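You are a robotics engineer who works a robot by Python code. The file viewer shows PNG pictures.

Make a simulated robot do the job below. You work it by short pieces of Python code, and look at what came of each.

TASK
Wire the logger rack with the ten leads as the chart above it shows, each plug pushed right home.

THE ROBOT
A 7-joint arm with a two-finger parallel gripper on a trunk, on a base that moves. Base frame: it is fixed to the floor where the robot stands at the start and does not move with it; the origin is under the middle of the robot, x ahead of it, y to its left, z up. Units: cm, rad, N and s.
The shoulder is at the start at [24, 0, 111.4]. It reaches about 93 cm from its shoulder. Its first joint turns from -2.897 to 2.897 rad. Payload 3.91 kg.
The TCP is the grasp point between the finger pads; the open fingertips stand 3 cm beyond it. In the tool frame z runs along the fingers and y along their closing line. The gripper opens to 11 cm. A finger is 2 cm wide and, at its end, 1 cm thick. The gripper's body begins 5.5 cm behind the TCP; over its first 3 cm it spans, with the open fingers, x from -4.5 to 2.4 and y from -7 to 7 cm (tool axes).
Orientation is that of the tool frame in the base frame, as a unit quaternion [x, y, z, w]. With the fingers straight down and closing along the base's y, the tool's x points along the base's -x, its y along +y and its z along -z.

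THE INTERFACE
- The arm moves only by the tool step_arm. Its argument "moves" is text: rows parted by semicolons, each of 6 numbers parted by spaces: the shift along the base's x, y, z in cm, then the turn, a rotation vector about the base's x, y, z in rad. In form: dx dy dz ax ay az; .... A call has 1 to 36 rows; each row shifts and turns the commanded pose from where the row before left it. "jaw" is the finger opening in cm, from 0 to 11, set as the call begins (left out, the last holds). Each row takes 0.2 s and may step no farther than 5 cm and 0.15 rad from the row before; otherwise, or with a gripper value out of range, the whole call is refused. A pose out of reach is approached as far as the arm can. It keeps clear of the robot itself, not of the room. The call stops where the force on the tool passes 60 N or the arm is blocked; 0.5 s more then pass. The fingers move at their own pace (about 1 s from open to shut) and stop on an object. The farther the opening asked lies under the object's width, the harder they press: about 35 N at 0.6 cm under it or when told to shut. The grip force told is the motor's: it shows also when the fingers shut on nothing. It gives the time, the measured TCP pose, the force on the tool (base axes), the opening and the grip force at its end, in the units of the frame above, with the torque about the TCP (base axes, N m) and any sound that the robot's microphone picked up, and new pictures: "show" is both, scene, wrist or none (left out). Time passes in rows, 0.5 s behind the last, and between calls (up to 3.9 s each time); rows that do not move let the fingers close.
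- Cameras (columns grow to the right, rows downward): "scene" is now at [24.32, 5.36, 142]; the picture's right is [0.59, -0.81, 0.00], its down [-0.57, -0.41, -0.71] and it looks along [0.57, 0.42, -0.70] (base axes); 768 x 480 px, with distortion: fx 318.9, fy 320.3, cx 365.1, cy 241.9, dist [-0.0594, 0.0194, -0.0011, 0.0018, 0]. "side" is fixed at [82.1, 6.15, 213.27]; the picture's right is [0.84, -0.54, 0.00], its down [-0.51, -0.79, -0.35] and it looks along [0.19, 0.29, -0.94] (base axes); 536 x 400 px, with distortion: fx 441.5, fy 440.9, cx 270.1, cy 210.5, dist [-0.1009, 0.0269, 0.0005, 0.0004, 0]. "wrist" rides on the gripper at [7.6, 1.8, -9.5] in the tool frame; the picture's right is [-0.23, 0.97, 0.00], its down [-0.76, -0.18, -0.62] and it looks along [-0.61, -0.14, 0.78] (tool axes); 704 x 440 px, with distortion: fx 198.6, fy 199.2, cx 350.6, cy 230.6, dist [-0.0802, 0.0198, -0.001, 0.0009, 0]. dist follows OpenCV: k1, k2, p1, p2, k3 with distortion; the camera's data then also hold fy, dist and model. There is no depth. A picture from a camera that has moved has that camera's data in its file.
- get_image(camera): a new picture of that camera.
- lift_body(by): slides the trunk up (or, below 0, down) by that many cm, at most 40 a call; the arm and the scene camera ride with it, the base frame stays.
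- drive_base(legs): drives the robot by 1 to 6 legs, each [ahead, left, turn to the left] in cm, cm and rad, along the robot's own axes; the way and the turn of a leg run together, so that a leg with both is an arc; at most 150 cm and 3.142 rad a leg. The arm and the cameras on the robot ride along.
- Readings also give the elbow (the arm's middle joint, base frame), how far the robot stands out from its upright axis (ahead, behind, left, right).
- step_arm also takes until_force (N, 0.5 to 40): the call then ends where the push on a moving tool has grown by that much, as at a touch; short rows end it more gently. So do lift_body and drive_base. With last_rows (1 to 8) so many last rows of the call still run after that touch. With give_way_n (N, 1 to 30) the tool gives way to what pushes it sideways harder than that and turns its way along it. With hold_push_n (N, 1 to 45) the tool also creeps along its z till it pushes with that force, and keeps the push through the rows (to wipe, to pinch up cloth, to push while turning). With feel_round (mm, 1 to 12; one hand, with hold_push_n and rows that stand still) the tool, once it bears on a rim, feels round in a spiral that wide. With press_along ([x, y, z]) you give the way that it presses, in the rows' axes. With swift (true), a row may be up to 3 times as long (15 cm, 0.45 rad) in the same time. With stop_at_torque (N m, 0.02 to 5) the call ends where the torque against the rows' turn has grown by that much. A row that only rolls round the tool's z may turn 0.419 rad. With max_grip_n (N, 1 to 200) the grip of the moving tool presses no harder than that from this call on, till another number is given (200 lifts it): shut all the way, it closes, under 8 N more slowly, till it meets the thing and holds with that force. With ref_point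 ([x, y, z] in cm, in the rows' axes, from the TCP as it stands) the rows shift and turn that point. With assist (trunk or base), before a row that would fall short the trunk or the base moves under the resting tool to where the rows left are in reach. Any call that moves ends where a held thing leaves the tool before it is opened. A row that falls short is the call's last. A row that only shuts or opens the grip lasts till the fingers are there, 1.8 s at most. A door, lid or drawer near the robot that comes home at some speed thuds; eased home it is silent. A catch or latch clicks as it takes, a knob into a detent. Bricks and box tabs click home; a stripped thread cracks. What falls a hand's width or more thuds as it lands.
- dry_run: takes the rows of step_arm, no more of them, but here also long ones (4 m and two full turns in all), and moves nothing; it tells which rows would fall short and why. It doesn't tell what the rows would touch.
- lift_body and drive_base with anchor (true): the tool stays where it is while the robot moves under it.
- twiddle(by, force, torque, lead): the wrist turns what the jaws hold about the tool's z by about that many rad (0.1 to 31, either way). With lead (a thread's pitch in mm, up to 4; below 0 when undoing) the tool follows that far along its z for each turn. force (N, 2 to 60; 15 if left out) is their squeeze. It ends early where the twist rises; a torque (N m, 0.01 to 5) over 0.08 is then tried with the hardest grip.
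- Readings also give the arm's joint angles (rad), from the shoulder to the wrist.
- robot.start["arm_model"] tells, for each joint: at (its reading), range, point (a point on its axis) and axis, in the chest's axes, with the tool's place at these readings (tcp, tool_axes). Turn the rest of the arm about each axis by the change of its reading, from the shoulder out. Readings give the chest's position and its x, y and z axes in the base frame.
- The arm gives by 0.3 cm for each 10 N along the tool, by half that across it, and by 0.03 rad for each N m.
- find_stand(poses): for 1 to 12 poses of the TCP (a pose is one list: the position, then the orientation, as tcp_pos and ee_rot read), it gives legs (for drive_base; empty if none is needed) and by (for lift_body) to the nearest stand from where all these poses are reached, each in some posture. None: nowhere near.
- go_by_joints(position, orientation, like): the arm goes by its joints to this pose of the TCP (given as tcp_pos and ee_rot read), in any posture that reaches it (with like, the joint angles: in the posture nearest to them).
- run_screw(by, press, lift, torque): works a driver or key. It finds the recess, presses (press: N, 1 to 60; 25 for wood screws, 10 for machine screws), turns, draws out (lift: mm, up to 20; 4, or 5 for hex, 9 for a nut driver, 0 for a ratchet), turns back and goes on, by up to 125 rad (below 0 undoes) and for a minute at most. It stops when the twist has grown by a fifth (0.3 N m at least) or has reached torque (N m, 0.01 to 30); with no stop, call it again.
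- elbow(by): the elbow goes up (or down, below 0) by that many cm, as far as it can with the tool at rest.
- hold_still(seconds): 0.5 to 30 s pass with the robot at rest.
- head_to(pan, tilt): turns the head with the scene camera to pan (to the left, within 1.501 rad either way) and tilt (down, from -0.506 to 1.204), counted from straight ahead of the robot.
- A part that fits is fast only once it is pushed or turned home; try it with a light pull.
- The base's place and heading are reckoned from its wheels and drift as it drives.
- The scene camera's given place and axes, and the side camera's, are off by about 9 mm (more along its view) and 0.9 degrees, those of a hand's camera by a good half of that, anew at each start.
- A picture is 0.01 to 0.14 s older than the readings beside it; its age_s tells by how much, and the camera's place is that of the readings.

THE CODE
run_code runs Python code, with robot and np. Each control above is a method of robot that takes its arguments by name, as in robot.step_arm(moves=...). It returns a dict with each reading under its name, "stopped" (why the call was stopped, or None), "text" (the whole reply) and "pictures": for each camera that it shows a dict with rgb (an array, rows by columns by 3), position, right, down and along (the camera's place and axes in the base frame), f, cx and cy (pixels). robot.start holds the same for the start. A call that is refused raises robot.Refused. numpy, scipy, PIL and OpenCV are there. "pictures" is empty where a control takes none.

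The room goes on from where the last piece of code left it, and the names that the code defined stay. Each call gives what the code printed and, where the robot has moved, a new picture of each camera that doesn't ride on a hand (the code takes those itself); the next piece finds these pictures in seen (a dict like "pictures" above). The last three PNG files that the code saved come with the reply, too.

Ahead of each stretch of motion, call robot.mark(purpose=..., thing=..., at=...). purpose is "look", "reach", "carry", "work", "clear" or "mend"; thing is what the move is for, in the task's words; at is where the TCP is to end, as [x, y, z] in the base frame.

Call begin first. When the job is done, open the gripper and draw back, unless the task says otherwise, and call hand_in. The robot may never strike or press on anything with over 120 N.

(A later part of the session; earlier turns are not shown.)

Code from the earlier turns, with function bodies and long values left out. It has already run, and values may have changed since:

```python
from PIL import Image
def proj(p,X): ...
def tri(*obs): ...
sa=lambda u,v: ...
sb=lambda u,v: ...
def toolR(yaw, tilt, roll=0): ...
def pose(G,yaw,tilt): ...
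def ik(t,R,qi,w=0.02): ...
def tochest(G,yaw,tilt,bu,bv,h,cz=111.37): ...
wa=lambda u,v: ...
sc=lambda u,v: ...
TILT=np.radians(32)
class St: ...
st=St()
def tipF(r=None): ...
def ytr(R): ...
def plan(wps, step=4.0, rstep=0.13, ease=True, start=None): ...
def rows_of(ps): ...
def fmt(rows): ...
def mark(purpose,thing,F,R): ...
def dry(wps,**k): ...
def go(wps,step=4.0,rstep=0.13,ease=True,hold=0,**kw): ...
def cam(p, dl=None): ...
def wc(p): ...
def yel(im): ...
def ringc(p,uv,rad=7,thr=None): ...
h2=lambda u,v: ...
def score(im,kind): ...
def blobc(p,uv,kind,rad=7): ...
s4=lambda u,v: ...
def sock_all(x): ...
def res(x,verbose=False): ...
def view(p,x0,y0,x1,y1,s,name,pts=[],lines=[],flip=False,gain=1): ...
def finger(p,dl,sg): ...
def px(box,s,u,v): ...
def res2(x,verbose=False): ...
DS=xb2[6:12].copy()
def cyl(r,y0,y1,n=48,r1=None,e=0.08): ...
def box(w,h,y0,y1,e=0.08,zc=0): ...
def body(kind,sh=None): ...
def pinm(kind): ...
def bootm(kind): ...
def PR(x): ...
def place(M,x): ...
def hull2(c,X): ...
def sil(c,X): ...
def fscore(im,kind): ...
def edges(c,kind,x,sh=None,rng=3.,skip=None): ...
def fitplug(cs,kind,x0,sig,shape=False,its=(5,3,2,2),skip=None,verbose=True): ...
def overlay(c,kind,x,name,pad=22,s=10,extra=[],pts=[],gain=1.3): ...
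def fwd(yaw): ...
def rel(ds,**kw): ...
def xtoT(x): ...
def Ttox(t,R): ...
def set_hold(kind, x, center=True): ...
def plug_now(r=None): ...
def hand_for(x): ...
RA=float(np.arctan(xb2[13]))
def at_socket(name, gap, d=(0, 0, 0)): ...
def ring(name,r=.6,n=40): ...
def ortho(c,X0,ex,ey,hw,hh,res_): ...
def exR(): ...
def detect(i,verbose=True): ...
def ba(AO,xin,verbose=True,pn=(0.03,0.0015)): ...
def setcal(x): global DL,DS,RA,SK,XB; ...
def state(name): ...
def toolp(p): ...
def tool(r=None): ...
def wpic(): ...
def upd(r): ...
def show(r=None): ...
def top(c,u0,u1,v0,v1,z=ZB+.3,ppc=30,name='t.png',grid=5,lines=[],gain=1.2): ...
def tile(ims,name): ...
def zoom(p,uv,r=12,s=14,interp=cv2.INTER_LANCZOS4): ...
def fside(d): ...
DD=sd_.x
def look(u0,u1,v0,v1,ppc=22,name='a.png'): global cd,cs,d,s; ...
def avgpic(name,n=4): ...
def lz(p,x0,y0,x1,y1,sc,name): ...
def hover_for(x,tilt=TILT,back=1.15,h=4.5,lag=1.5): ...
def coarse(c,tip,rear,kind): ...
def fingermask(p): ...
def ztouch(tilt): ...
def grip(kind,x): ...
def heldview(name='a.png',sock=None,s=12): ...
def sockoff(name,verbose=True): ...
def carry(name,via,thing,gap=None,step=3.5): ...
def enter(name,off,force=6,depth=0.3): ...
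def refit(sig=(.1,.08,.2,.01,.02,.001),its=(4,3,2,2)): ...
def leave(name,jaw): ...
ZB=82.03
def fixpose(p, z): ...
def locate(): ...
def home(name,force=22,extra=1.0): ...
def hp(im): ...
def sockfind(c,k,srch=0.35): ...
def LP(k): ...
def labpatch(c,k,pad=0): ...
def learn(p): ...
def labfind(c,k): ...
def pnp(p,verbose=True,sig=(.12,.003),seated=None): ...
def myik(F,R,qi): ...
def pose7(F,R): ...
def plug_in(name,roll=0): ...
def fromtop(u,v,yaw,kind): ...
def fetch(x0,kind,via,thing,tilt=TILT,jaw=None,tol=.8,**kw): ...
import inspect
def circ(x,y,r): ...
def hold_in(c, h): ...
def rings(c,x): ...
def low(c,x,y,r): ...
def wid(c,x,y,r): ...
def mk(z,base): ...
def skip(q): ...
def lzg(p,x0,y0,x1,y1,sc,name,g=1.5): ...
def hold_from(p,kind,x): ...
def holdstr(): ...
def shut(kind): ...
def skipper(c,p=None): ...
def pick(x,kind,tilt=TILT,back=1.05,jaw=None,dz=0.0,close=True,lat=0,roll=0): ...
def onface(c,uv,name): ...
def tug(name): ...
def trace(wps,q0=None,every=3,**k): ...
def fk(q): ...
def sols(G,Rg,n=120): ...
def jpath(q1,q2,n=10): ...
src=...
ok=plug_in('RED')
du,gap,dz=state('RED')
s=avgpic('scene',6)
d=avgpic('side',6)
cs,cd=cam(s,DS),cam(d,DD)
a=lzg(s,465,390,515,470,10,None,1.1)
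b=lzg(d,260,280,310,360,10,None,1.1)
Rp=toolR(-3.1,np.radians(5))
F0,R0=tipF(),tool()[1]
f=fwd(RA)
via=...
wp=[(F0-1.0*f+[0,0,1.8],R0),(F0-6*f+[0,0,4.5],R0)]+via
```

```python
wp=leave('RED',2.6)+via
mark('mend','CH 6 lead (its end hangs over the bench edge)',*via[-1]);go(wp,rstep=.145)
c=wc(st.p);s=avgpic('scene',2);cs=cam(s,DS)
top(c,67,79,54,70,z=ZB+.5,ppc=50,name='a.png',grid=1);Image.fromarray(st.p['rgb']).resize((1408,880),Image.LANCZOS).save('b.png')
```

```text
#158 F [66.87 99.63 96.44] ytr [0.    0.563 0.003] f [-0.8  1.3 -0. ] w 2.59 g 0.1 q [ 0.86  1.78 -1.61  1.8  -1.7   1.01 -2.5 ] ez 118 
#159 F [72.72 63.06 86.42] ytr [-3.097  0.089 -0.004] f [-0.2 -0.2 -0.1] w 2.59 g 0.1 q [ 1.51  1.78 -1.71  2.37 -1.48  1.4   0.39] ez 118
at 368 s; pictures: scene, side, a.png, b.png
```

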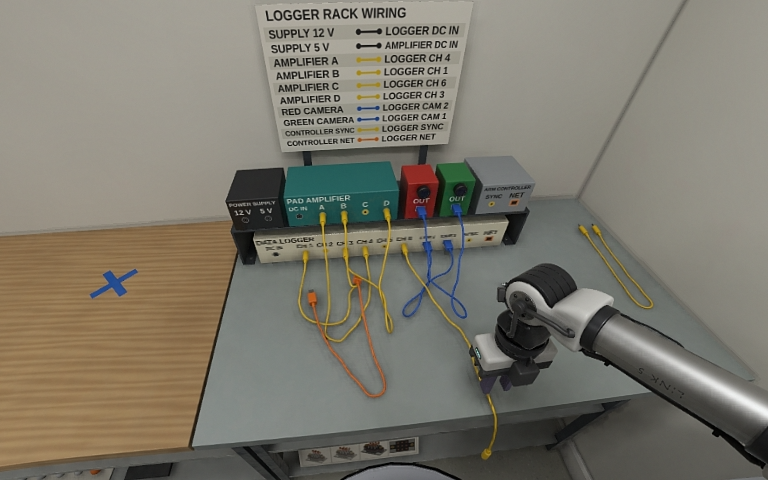

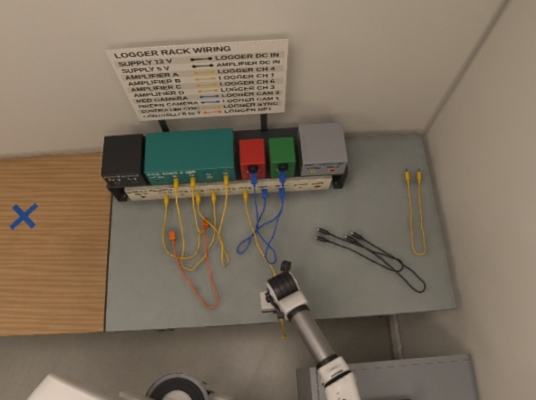

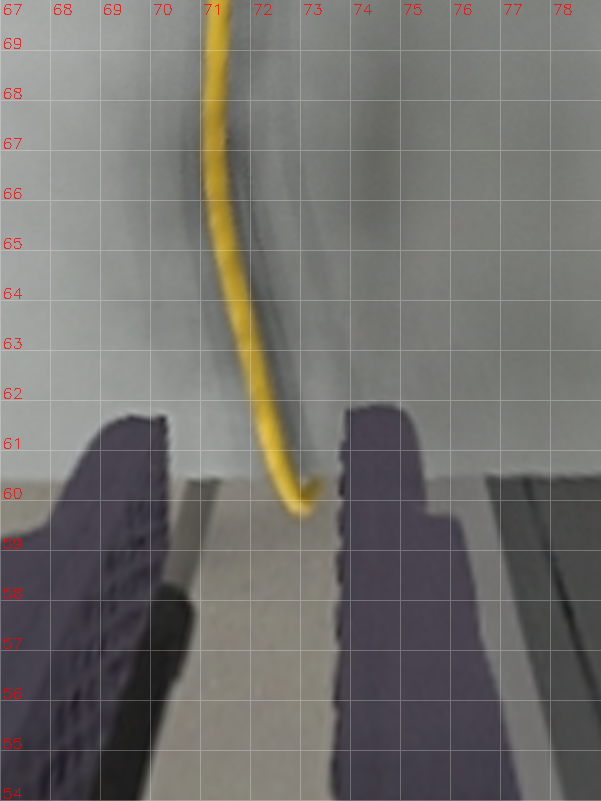

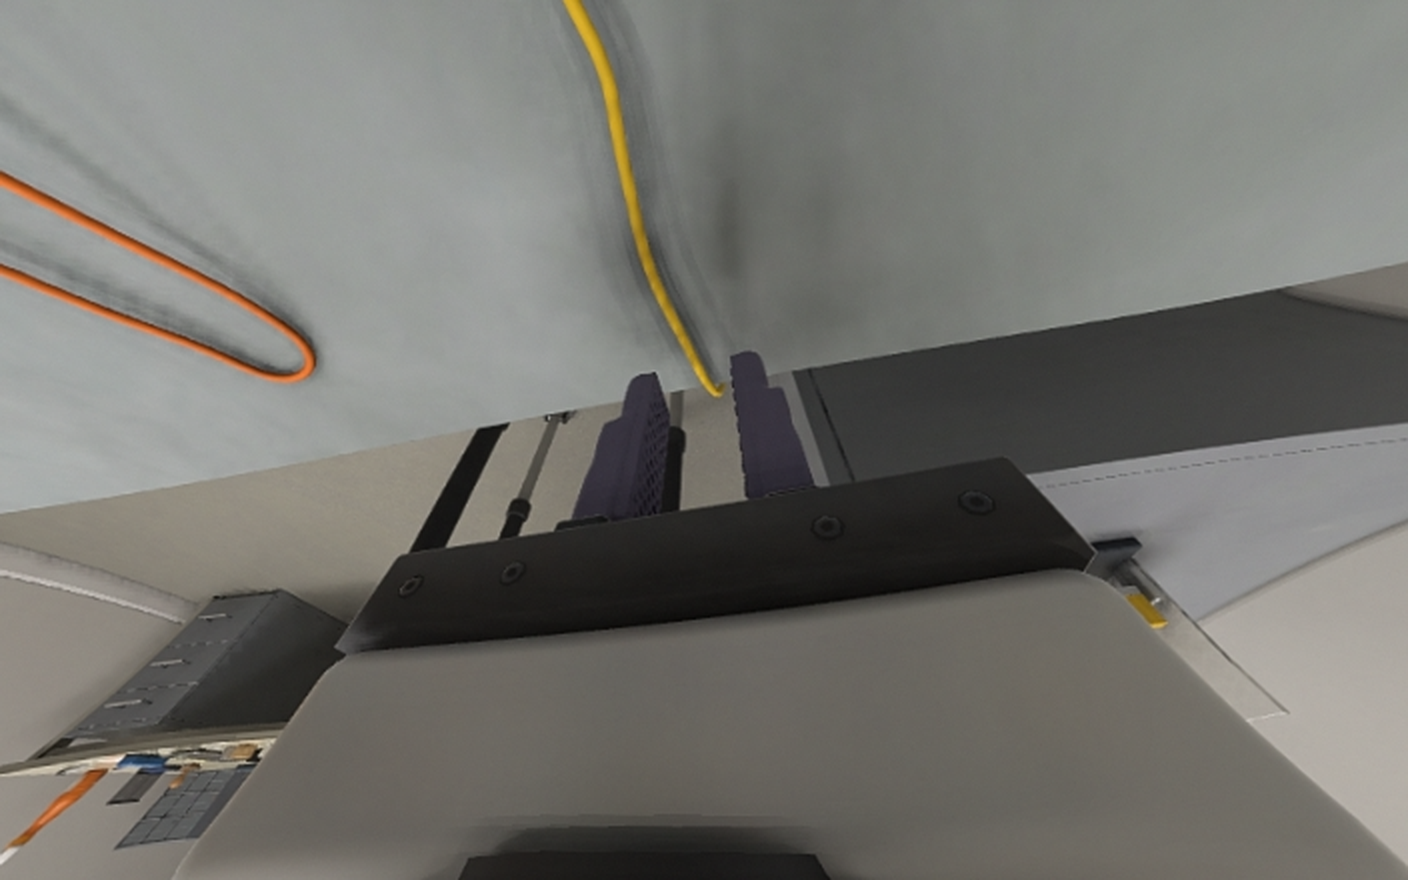

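```python
Rg=toolR(-2.93,np.radians(5));G=np.array([72.25,62.0,82.25]);mark('mend','CH 6 lead',G,Rg)
go([(G+[0,0,1.8],Rg),(G,Rg)],step=1.2,until_force=4)
rel([[0,0,0]],jaw=0)
if st.r['grasp_force']<25: rel([[0,0,0]])
if st.r['width']>0.15:
    E=np.array([77,73,100.5]);Re=toolR(-1.65,np.radians(5));mark('mend','CH 6 lead (bring its plug back on the bench)',E,Re)
    wp=[(G+[0,1.5,8],Rg),(np.array([72.3,67.3,99.]),toolR(-2.8,np.radians(5))),(np.array([74,70.5,101.]),toolR(-2.2,np.radians(5))),(E,Re)]
    t=dry(wp,step=2.8);print(t)
    if t=='every row is in reach': go(wp,step=2.8)
s=avgpic('scene',1);lzg(s,400,230,640,430,5,'a.png',1.1);Image.fromarray(st.p['rgb']).resize((1408,880),Image.LANCZOS).save('b.png')
```

```text
#160 F [72.3  61.9  82.37] ytr [-2.928  0.085 -0.004] f [ 0.2 -0.2  0.3] w 2.59 g 0.1 q [ 1.51  1.74 -1.82  2.4  -1.62  1.36  0.26] ez 116 
#161 F [72.3  61.9  82.37] ytr [-2.928  0.085 -0.004] f [ 0.1 -0.1  0. ] w 0.28 g 35.6 q [ 1.51  1.74 -1.82  2.4  -1.62  1.36  0.26] ez 116 
every row is in reach
#162 F [ 76.85  73.03 100.58] ytr [-1.651  0.089  0.003] f [ 0.1 -0.8 -0.9] w 0.28 g 35.1 q [ 1.32  1.78 -1.35  2.06 -1.36  1.7  -1.12] ez 120
at 376 s; pictures: scene, side, a.png, b.png
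```

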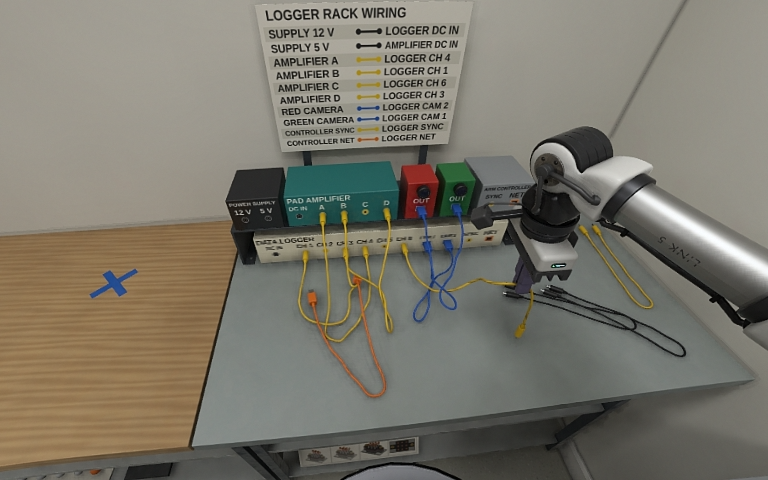

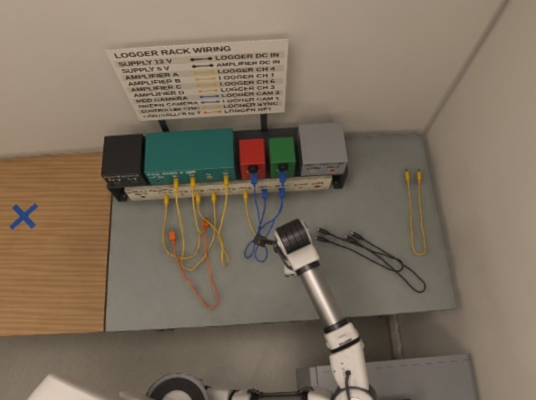

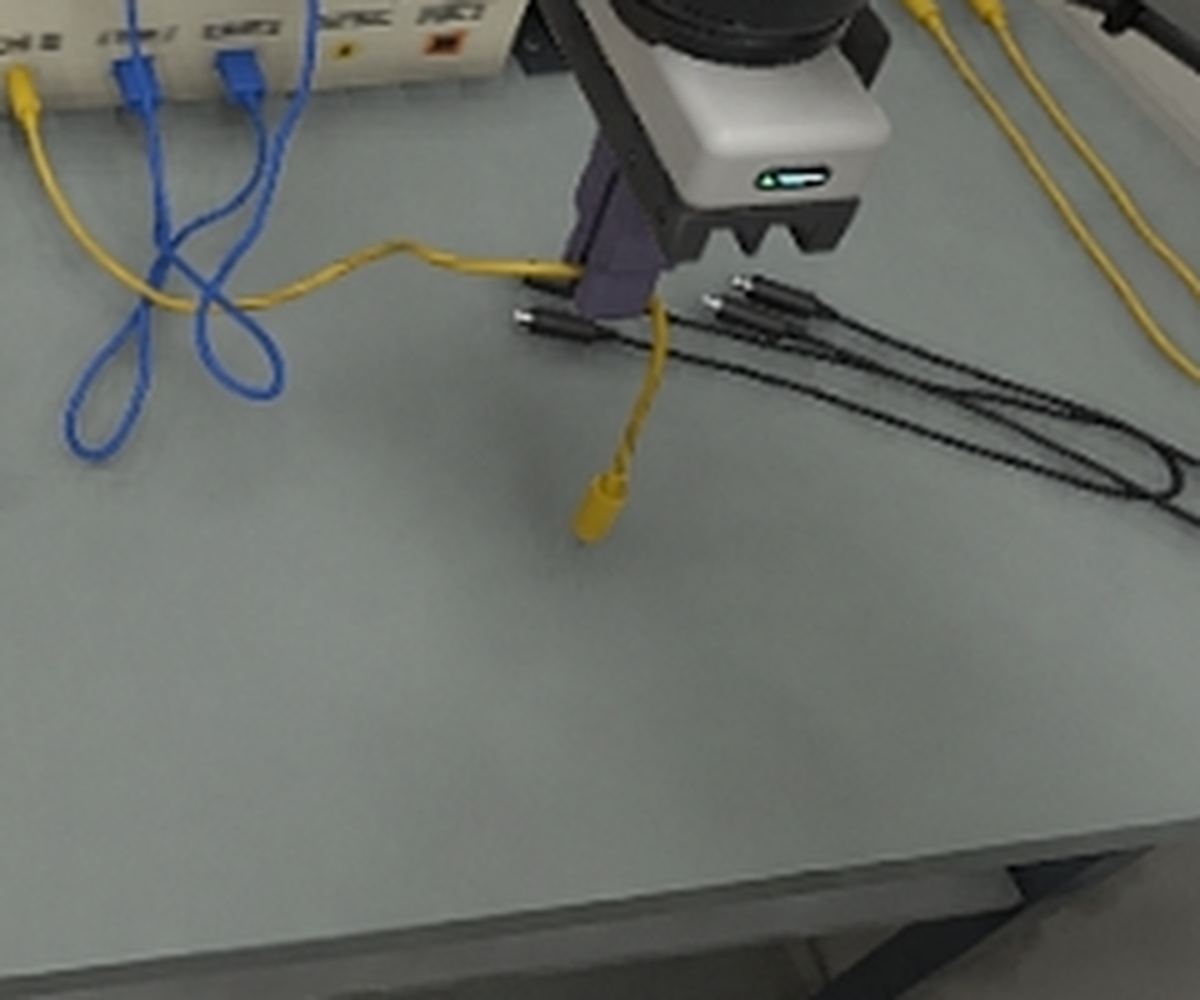

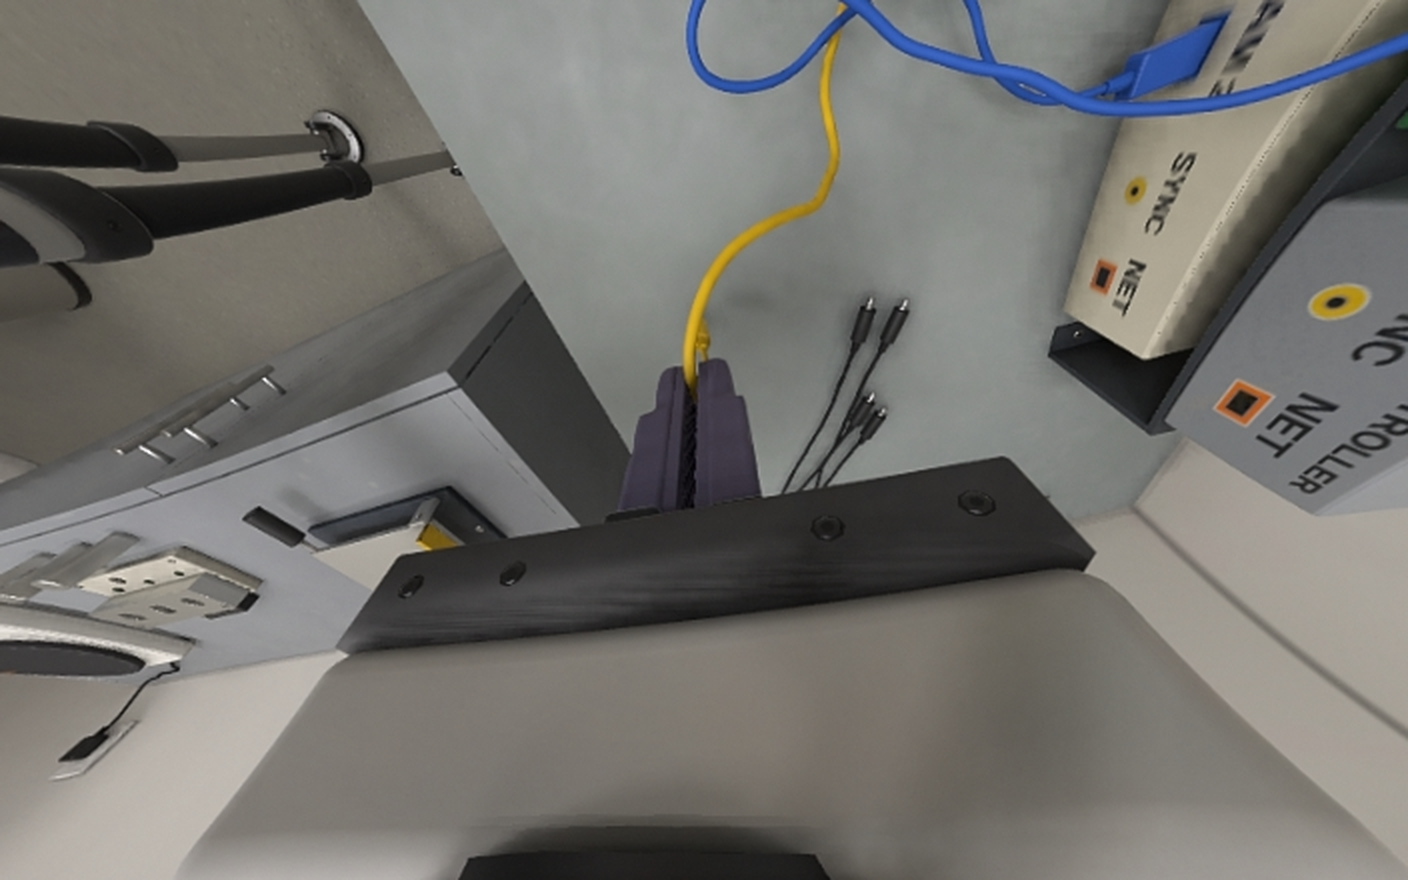

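```python
Re=toolR(-1.5,np.radians(5));E=np.array([66,70.5,82.7]);mark('mend','CH 6 lead (lay its plug on the bench)',E,Re)
wp=[(np.array([75.5,72.3,96.]),toolR(-1.6,np.radians(5))),(np.array([69,71,88.]),Re),(E+[.4,0,1.2],Re),(E,Re)]
t=dry(wp,step=2.6);print(t)
if t=='every row is in reach': go(wp,step=2.6)
look(45,100,57,102,ppc=22,name='a.png');Image.fromarray(st.p['rgb']).resize((1408,880),Image.LANCZOS).save('b.png')
```

```text
every row is in reach
#163 F [66.15 70.7  82.49] ytr [-1.499  0.089  0.   ] f [-0.1 -0.3  1.2] w 0.28 g 35.5 q [ 1.22  1.58 -1.75  2.36 -1.76  1.5  -0.87] ez 111
at 378 s; pictures: scene, side, a.png, b.png
```

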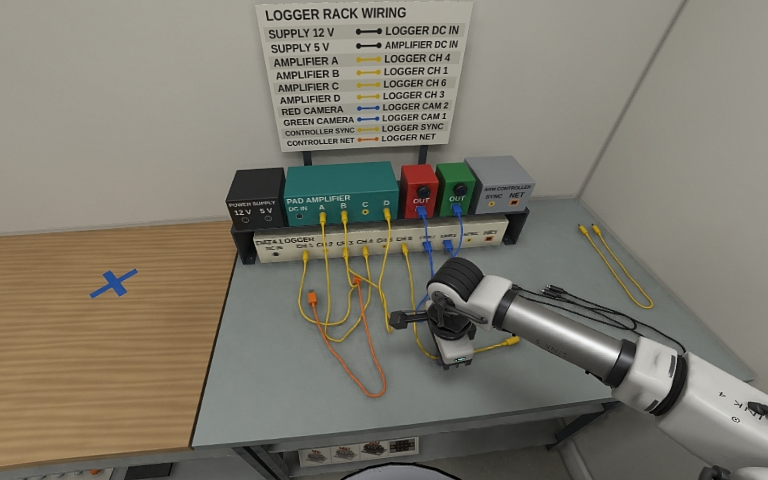

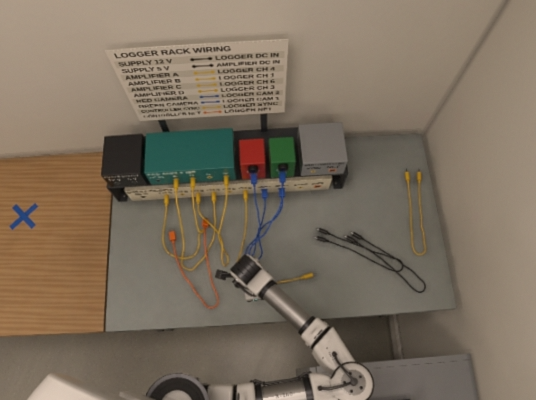

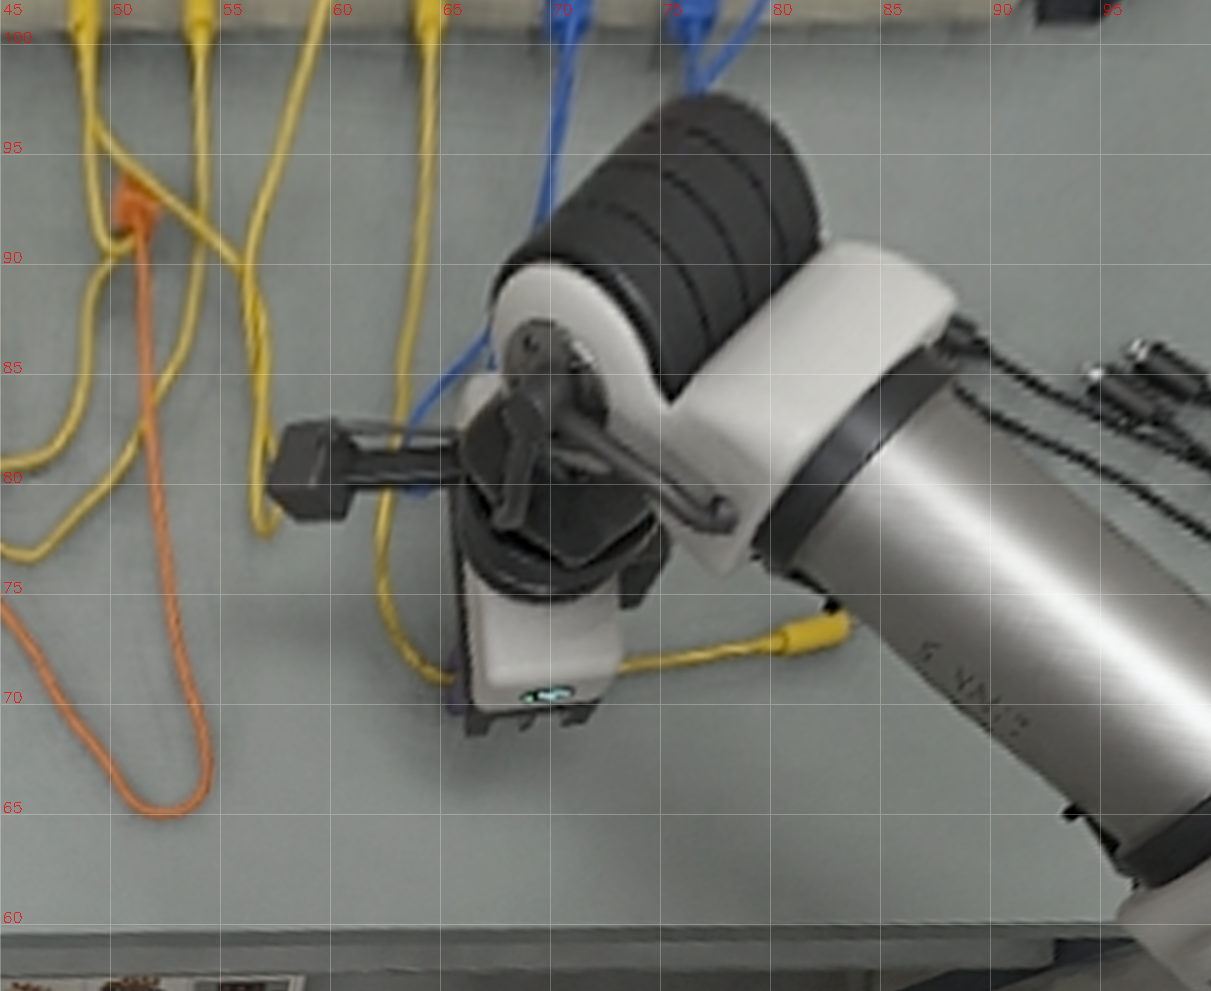

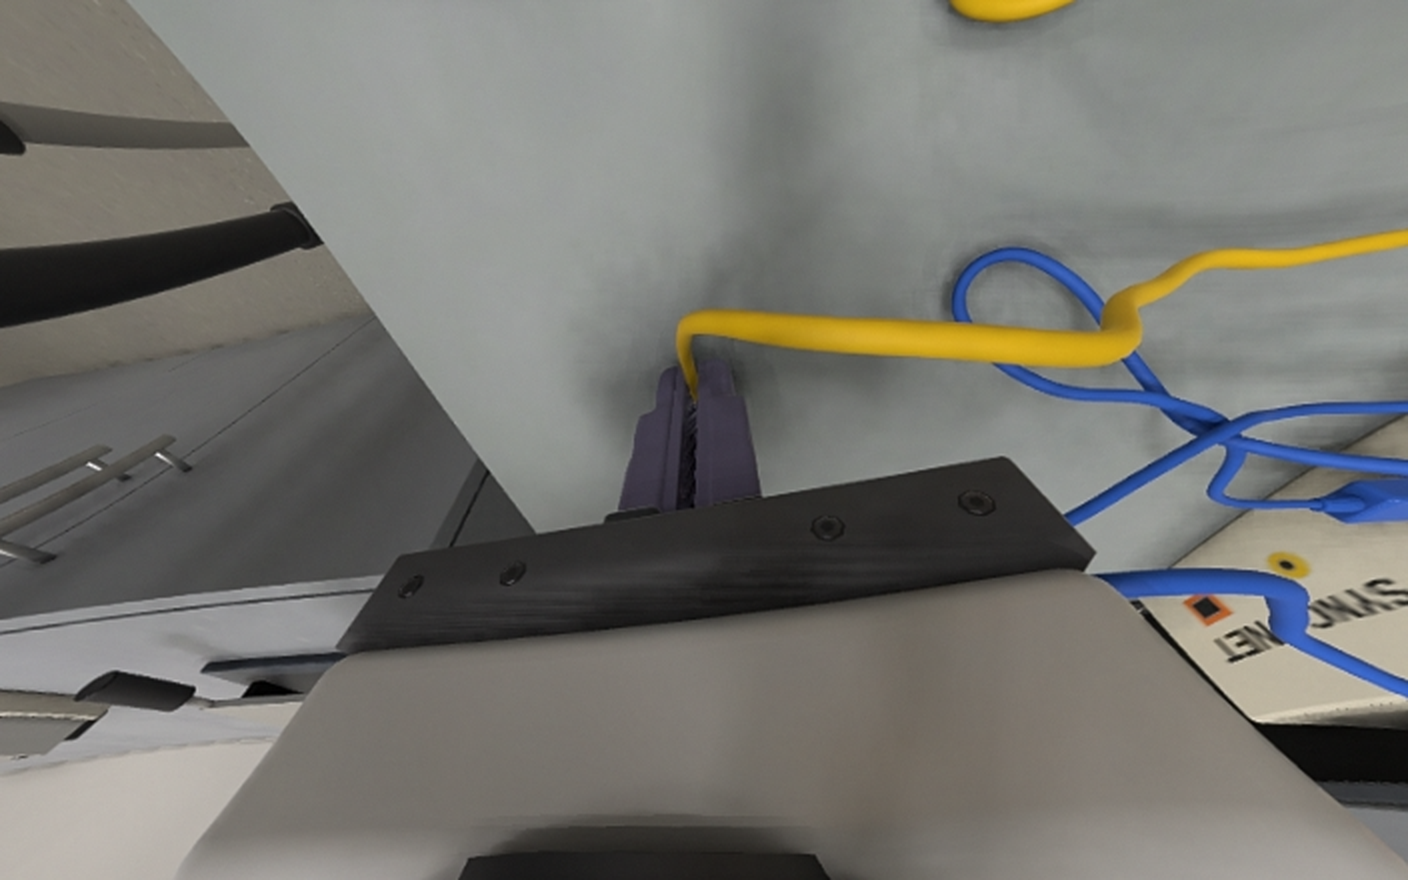

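```python
mark('clear','CH 6 lead',tipF()+[3,0,5],Re);rel([[0,0,0]],jaw=2.6)
F0=tipF();go([(F0+[0,0,3],Re),(F0+[3,0,6],toolR(-1.5,np.radians(15)))])
look(45,100,57,102,ppc=22,name='a.png');top(cd,45,100,57,102,ppc=22,name='b.png');
```

```text
#164 F [66.15 70.7  82.49] ytr [-1.499  0.089  0.   ] f [-0.1  0.  -0.2] w 2.57 g 0.1 q [ 1.22  1.58 -1.75  2.36 -1.76  1.5  -0.87] ez 111 
#165 F [69.18 70.5  88.76] ytr [-1.498  0.259  0.005] f [ 0.5 -0.1 -0.4] w 2.57 g 0.0 q [ 1.22  1.7  -1.62  2.4  -1.72  1.6  -0.85] ez 116
at 380 s; pictures: scene, side, a.png, b.png
```

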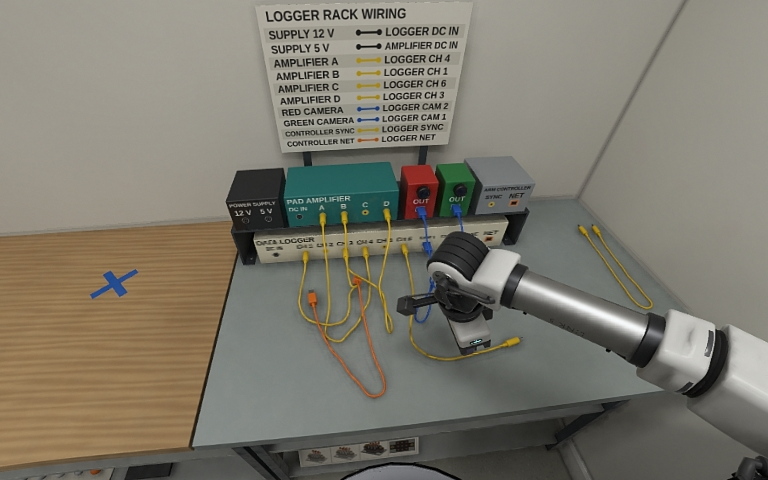

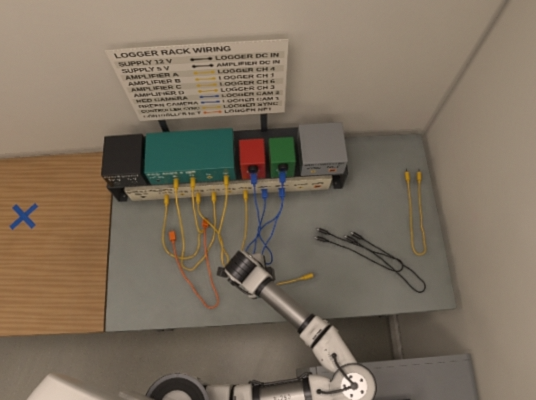

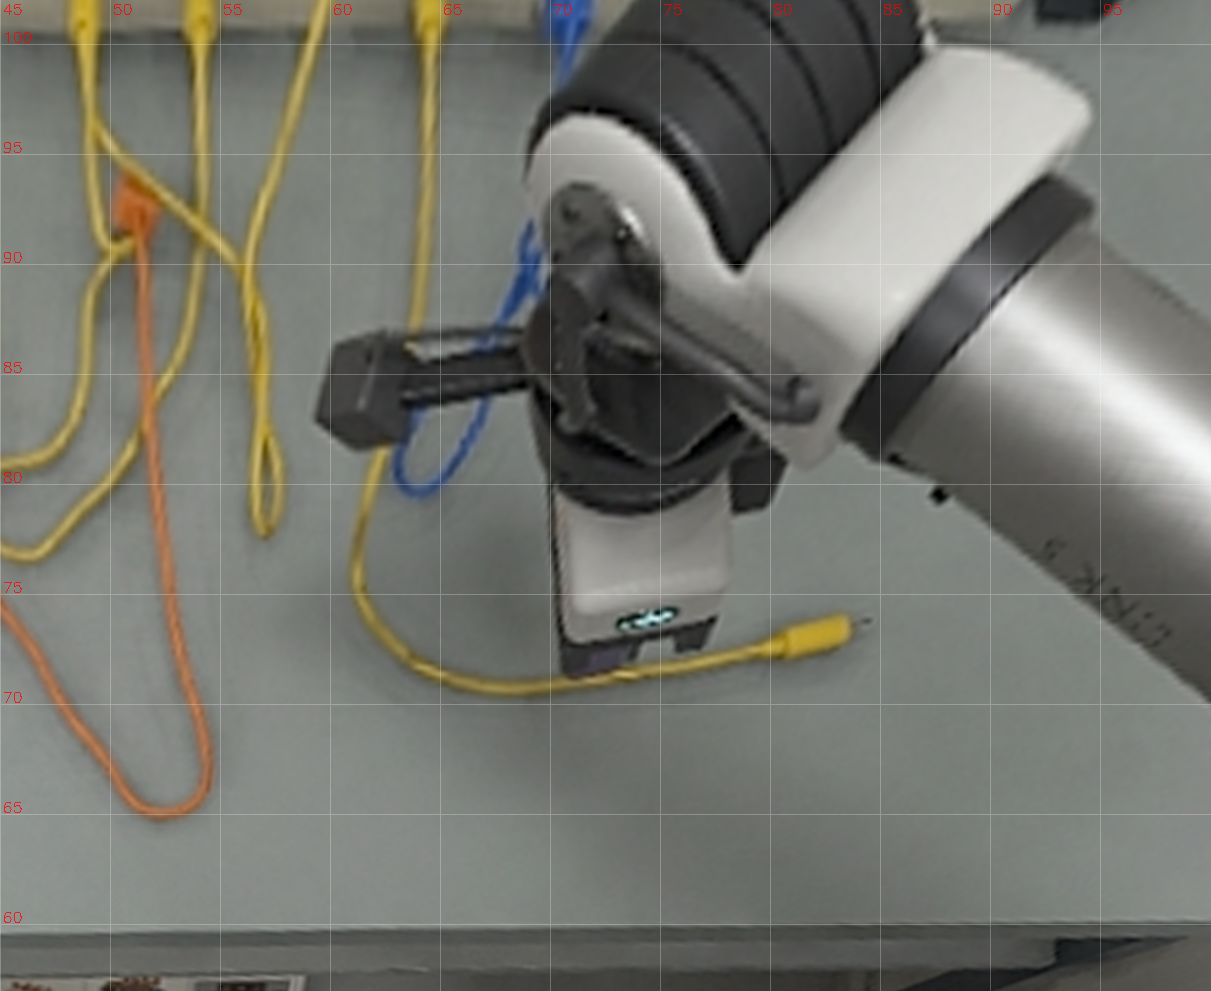

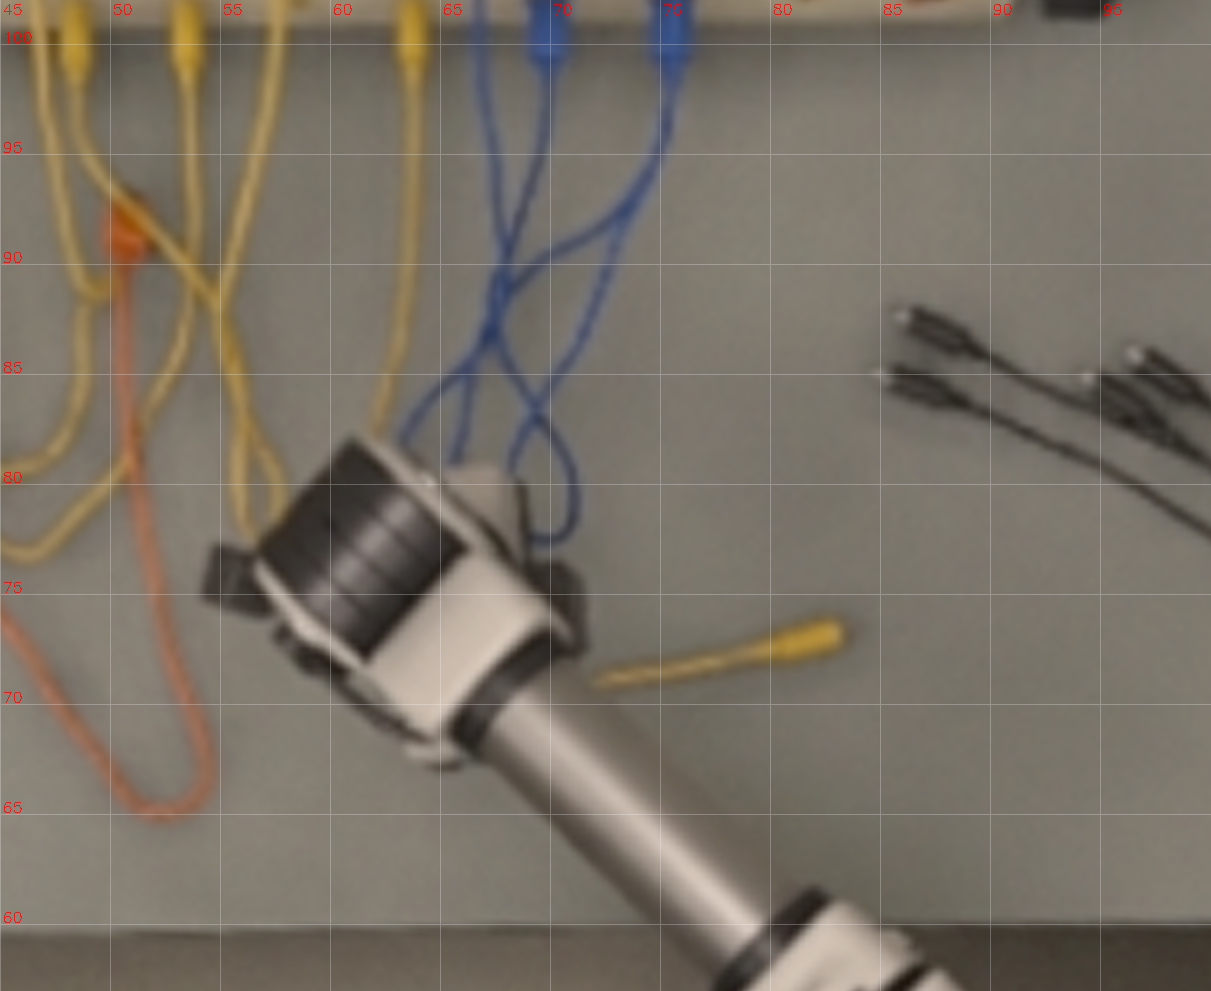

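```python
x0=fromtop(81.9,72.95,-1.33,'y')
x=fetch(x0,'y',[],'free plug of the CH 6 lead');print(x)
```

```text
#166 F [80.52 72.82 86.99] ytr [-1.333  0.56  -0.001] f [-0.2 -0.1 -0.5] w 2.57 g 0.0 q [ 1.28  1.77 -1.8   2.32 -2.09  1.51 -1.09] ez 118 
   pnp SYNC NET net* LSYNC LNET lnet* [-0.05 -0.02 -0.03] sd [0.07 0.05 0.09] res 0.2
fit [82.981 73.25  82.68  -1.327  0.    -0.   ] n [67] med 0.18
[82.981 73.25  82.68  -1.327  0.    -0.   ]
at 382 s; pictures: scene, side, b.png
```

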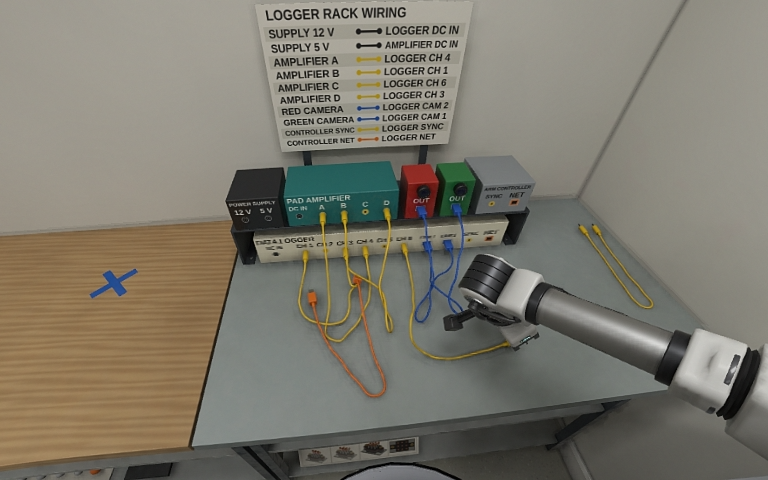

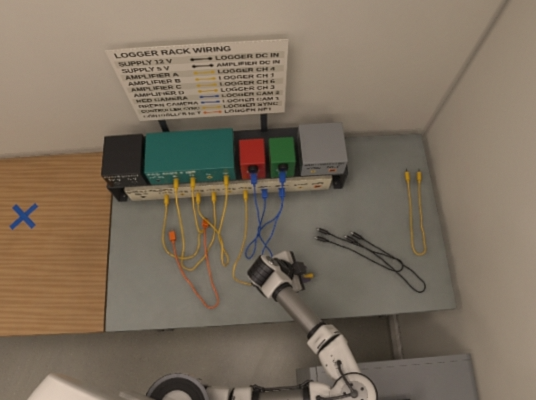

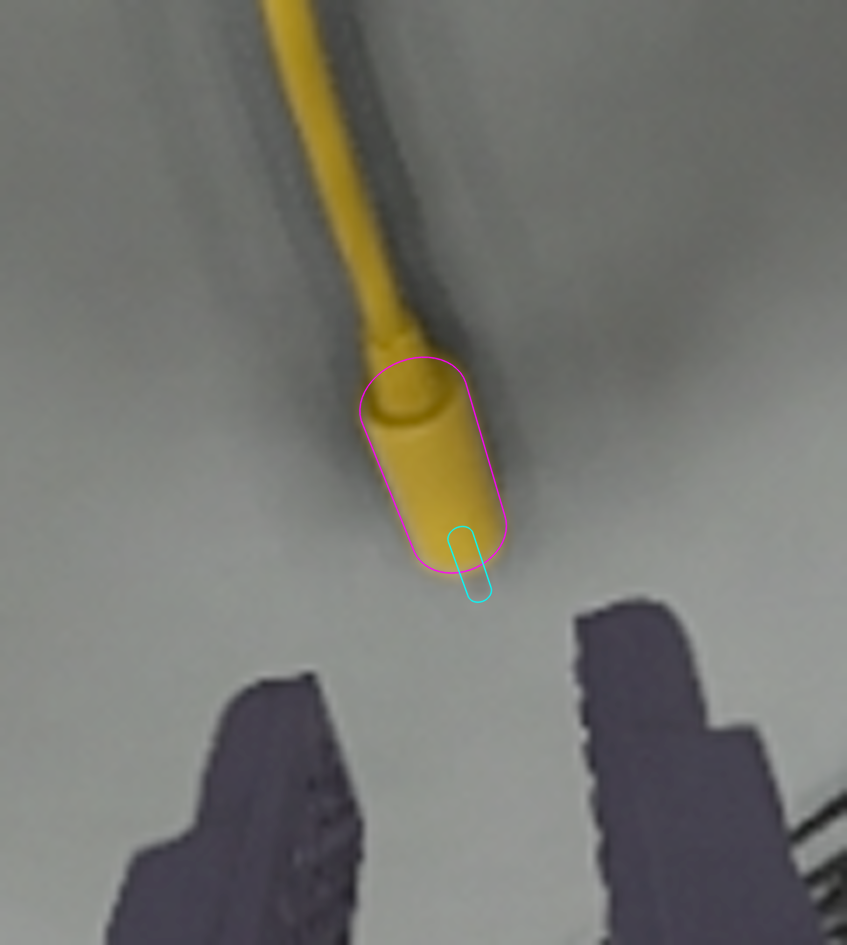

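```python
pick(x,'y')
F0=tipF();Rp=tool()[1]
carry('C',[(F0+[-.3,0,3],Rp),(np.array([77,77,94.]),toolR(-1.15,TILT)),(np.array([67,83.5,100.]),toolR(-.7,TILT)),(np.array([56,88.5,99.5]),toolR(-.15,TILT))],'yellow lead',step=3.5)
locate();refit();print(holdstr());state('C');heldview('a.png','C')
```

```text
#167 F [82.02 72.8  82.56] ytr [-1.331  0.561  0.002] f [0.1 0.2 1.8] w 2.57 g 0.2 q [ 1.27  1.72 -1.91  2.26 -2.2   1.45 -1.08] ez 115 ['stopped in row 6: the force on the tool changed by as much a']
fit [83.035 73.114 82.708 -1.324  0.003  0.   ] n [72] med 0.28
#168 F [82.16 72.79 82.53] ytr [-1.332  0.559 -0.002] f [-0.2  0.2  0.1] w 1.17 g 34.5 q [ 1.27  1.72 -1.91  2.26 -2.2   1.45 -1.09] ez 116 
   hold [0.   1.06 0.14]
#169 F [53.87 97.52 96.55] ytr [ 0.008  0.558 -0.005] f [ 1.3 -0.1  0.6] w 1.17 g 35.2 q [ 0.69  1.79 -1.58  1.98 -1.83  1.14 -2.15] ez 119 
   plug-socket: du -0.099 gap 2.221 dz 0.146 ang [-0.002  0.    -0.005]
   pnp 5V 5v* ADC adc* red* green* SYNC sync* NET net* LDC ldc* CH2 ch3* ch4* CH5 ch5* cam1* LSYNC LNET [ 0.02 -0.05 -0.05] sd [0.01 0.01 0.01] res 0.95
   refit delta [ 0.106 -0.024 -0.027  0.005 -0.002  0.   ]
[0.11 1.04 0.11]
   plug-socket: du 0.022 gap 2.295 dz 0.071 ang [ 0.003 -0.003 -0.005]
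at 389 s; pictures: scene, side, a.png
```

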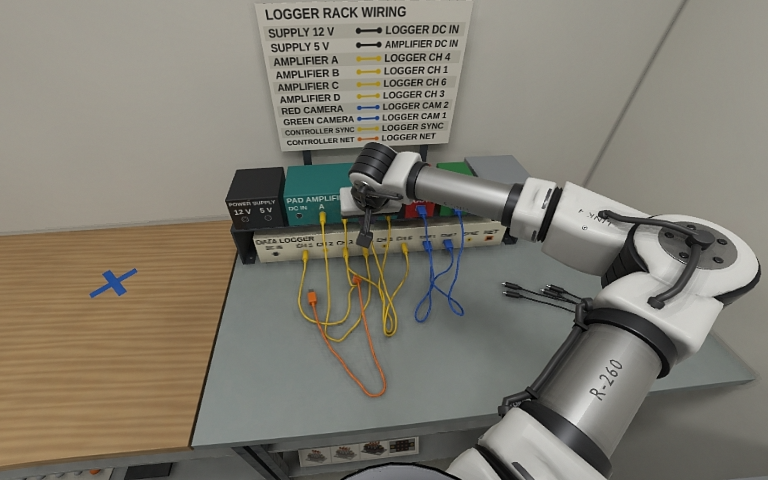

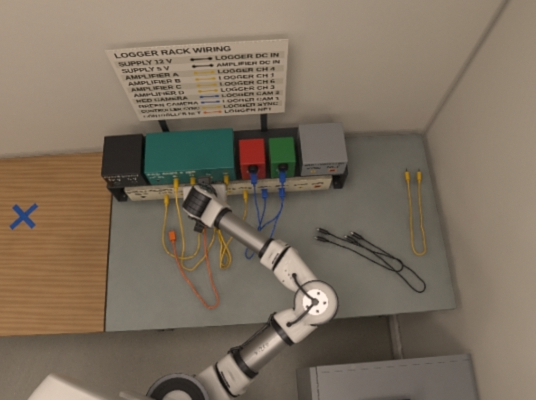

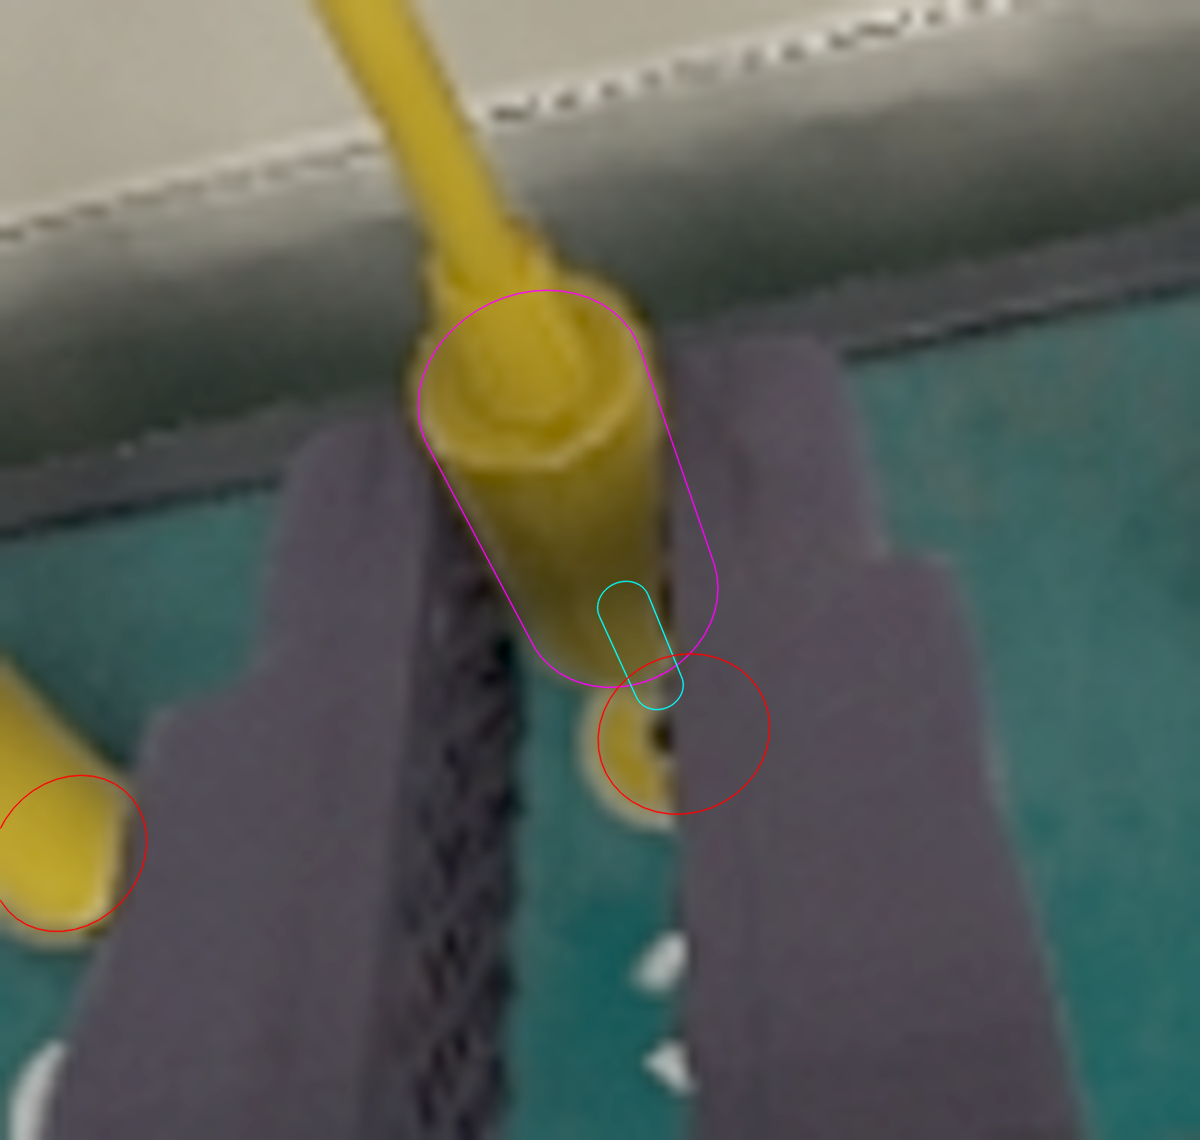

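```python
ok=plug_in('C');print(ok);heldview('a.png','C')
d=avgpic('side',8);cd=cam(d,DD);top(cd,80,126,60,108,z=ZB+.3,ppc=26,name='b.png')
cw=wc(st.W[102]);top(cw,88,126,60,108,z=ZB+.3,ppc=26,name='c.png');
```

```text
plug-socket: du 0.022 gap 2.295 dz 0.071 ang [ 0.003 -0.003 -0.005]
#170 F [53.94 99.35 96.43] ytr [ 0.009  0.56  -0.004] f [ 0.6 -0.2  1.2] w 1.17 g 35.7 q [ 0.65  1.78 -1.59  1.91 -1.83  1.13 -2.18] ez 119 ['stopped in row 10: the force on the tool changed by as much ']
   pnp adc* d* red* green* SYNC sync* NET net* LDC ldc* ch1* CH2 ch2* ch3* CH5 ch5* cam1* cam2* LNET [-0.1  -0.04 -0.04] sd [0.01 0.01 0.01] res 0.22
   plug-socket: du -0.011 gap 0.457 dz -0.039 ang [ 0.005 -0.    -0.004]
   plug-socket: du -0.011 gap 0.457 dz -0.039 ang [ 0.005 -0.    -0.004]
#171 F [53.75 99.94 96.31] ytr [ 0.01   0.548 -0.006] f [ 1.6 -3.7  2.8] w 1.17 g 34.7 q [ 0.64  1.79 -1.59  1.88 -1.81  1.14 -2.19] ez 119 ['heard: snap', 'stopped in row 9: the force on the tool changed by as much a']
#172 F [53.93 99.88 96.48] ytr [0.009 0.559 0.002] f [-0.   0.  -0.1] w 1.17 g 35.2 q [ 0.65  1.78 -1.59  1.89 -1.82  1.13 -2.19] ez 119 
   pnp ADC adc* d* red* green* SYNC sync* NET net* LDC ldc* ch1* CH2 ch2* ch3* CH5 ch5* cam1* LNET [-0.08  0.   -0.09] sd [0.01 0.01 0.01] res 1.25
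   plug-socket: du 0.004 gap -0.108 dz -0.038 ang [ 0.004 -0.003  0.002]
    C ['heard: snap'] pull 0.0 gap -0.11
False
at 396 s; pictures: scene, side, a.png, b.png, c.png
```

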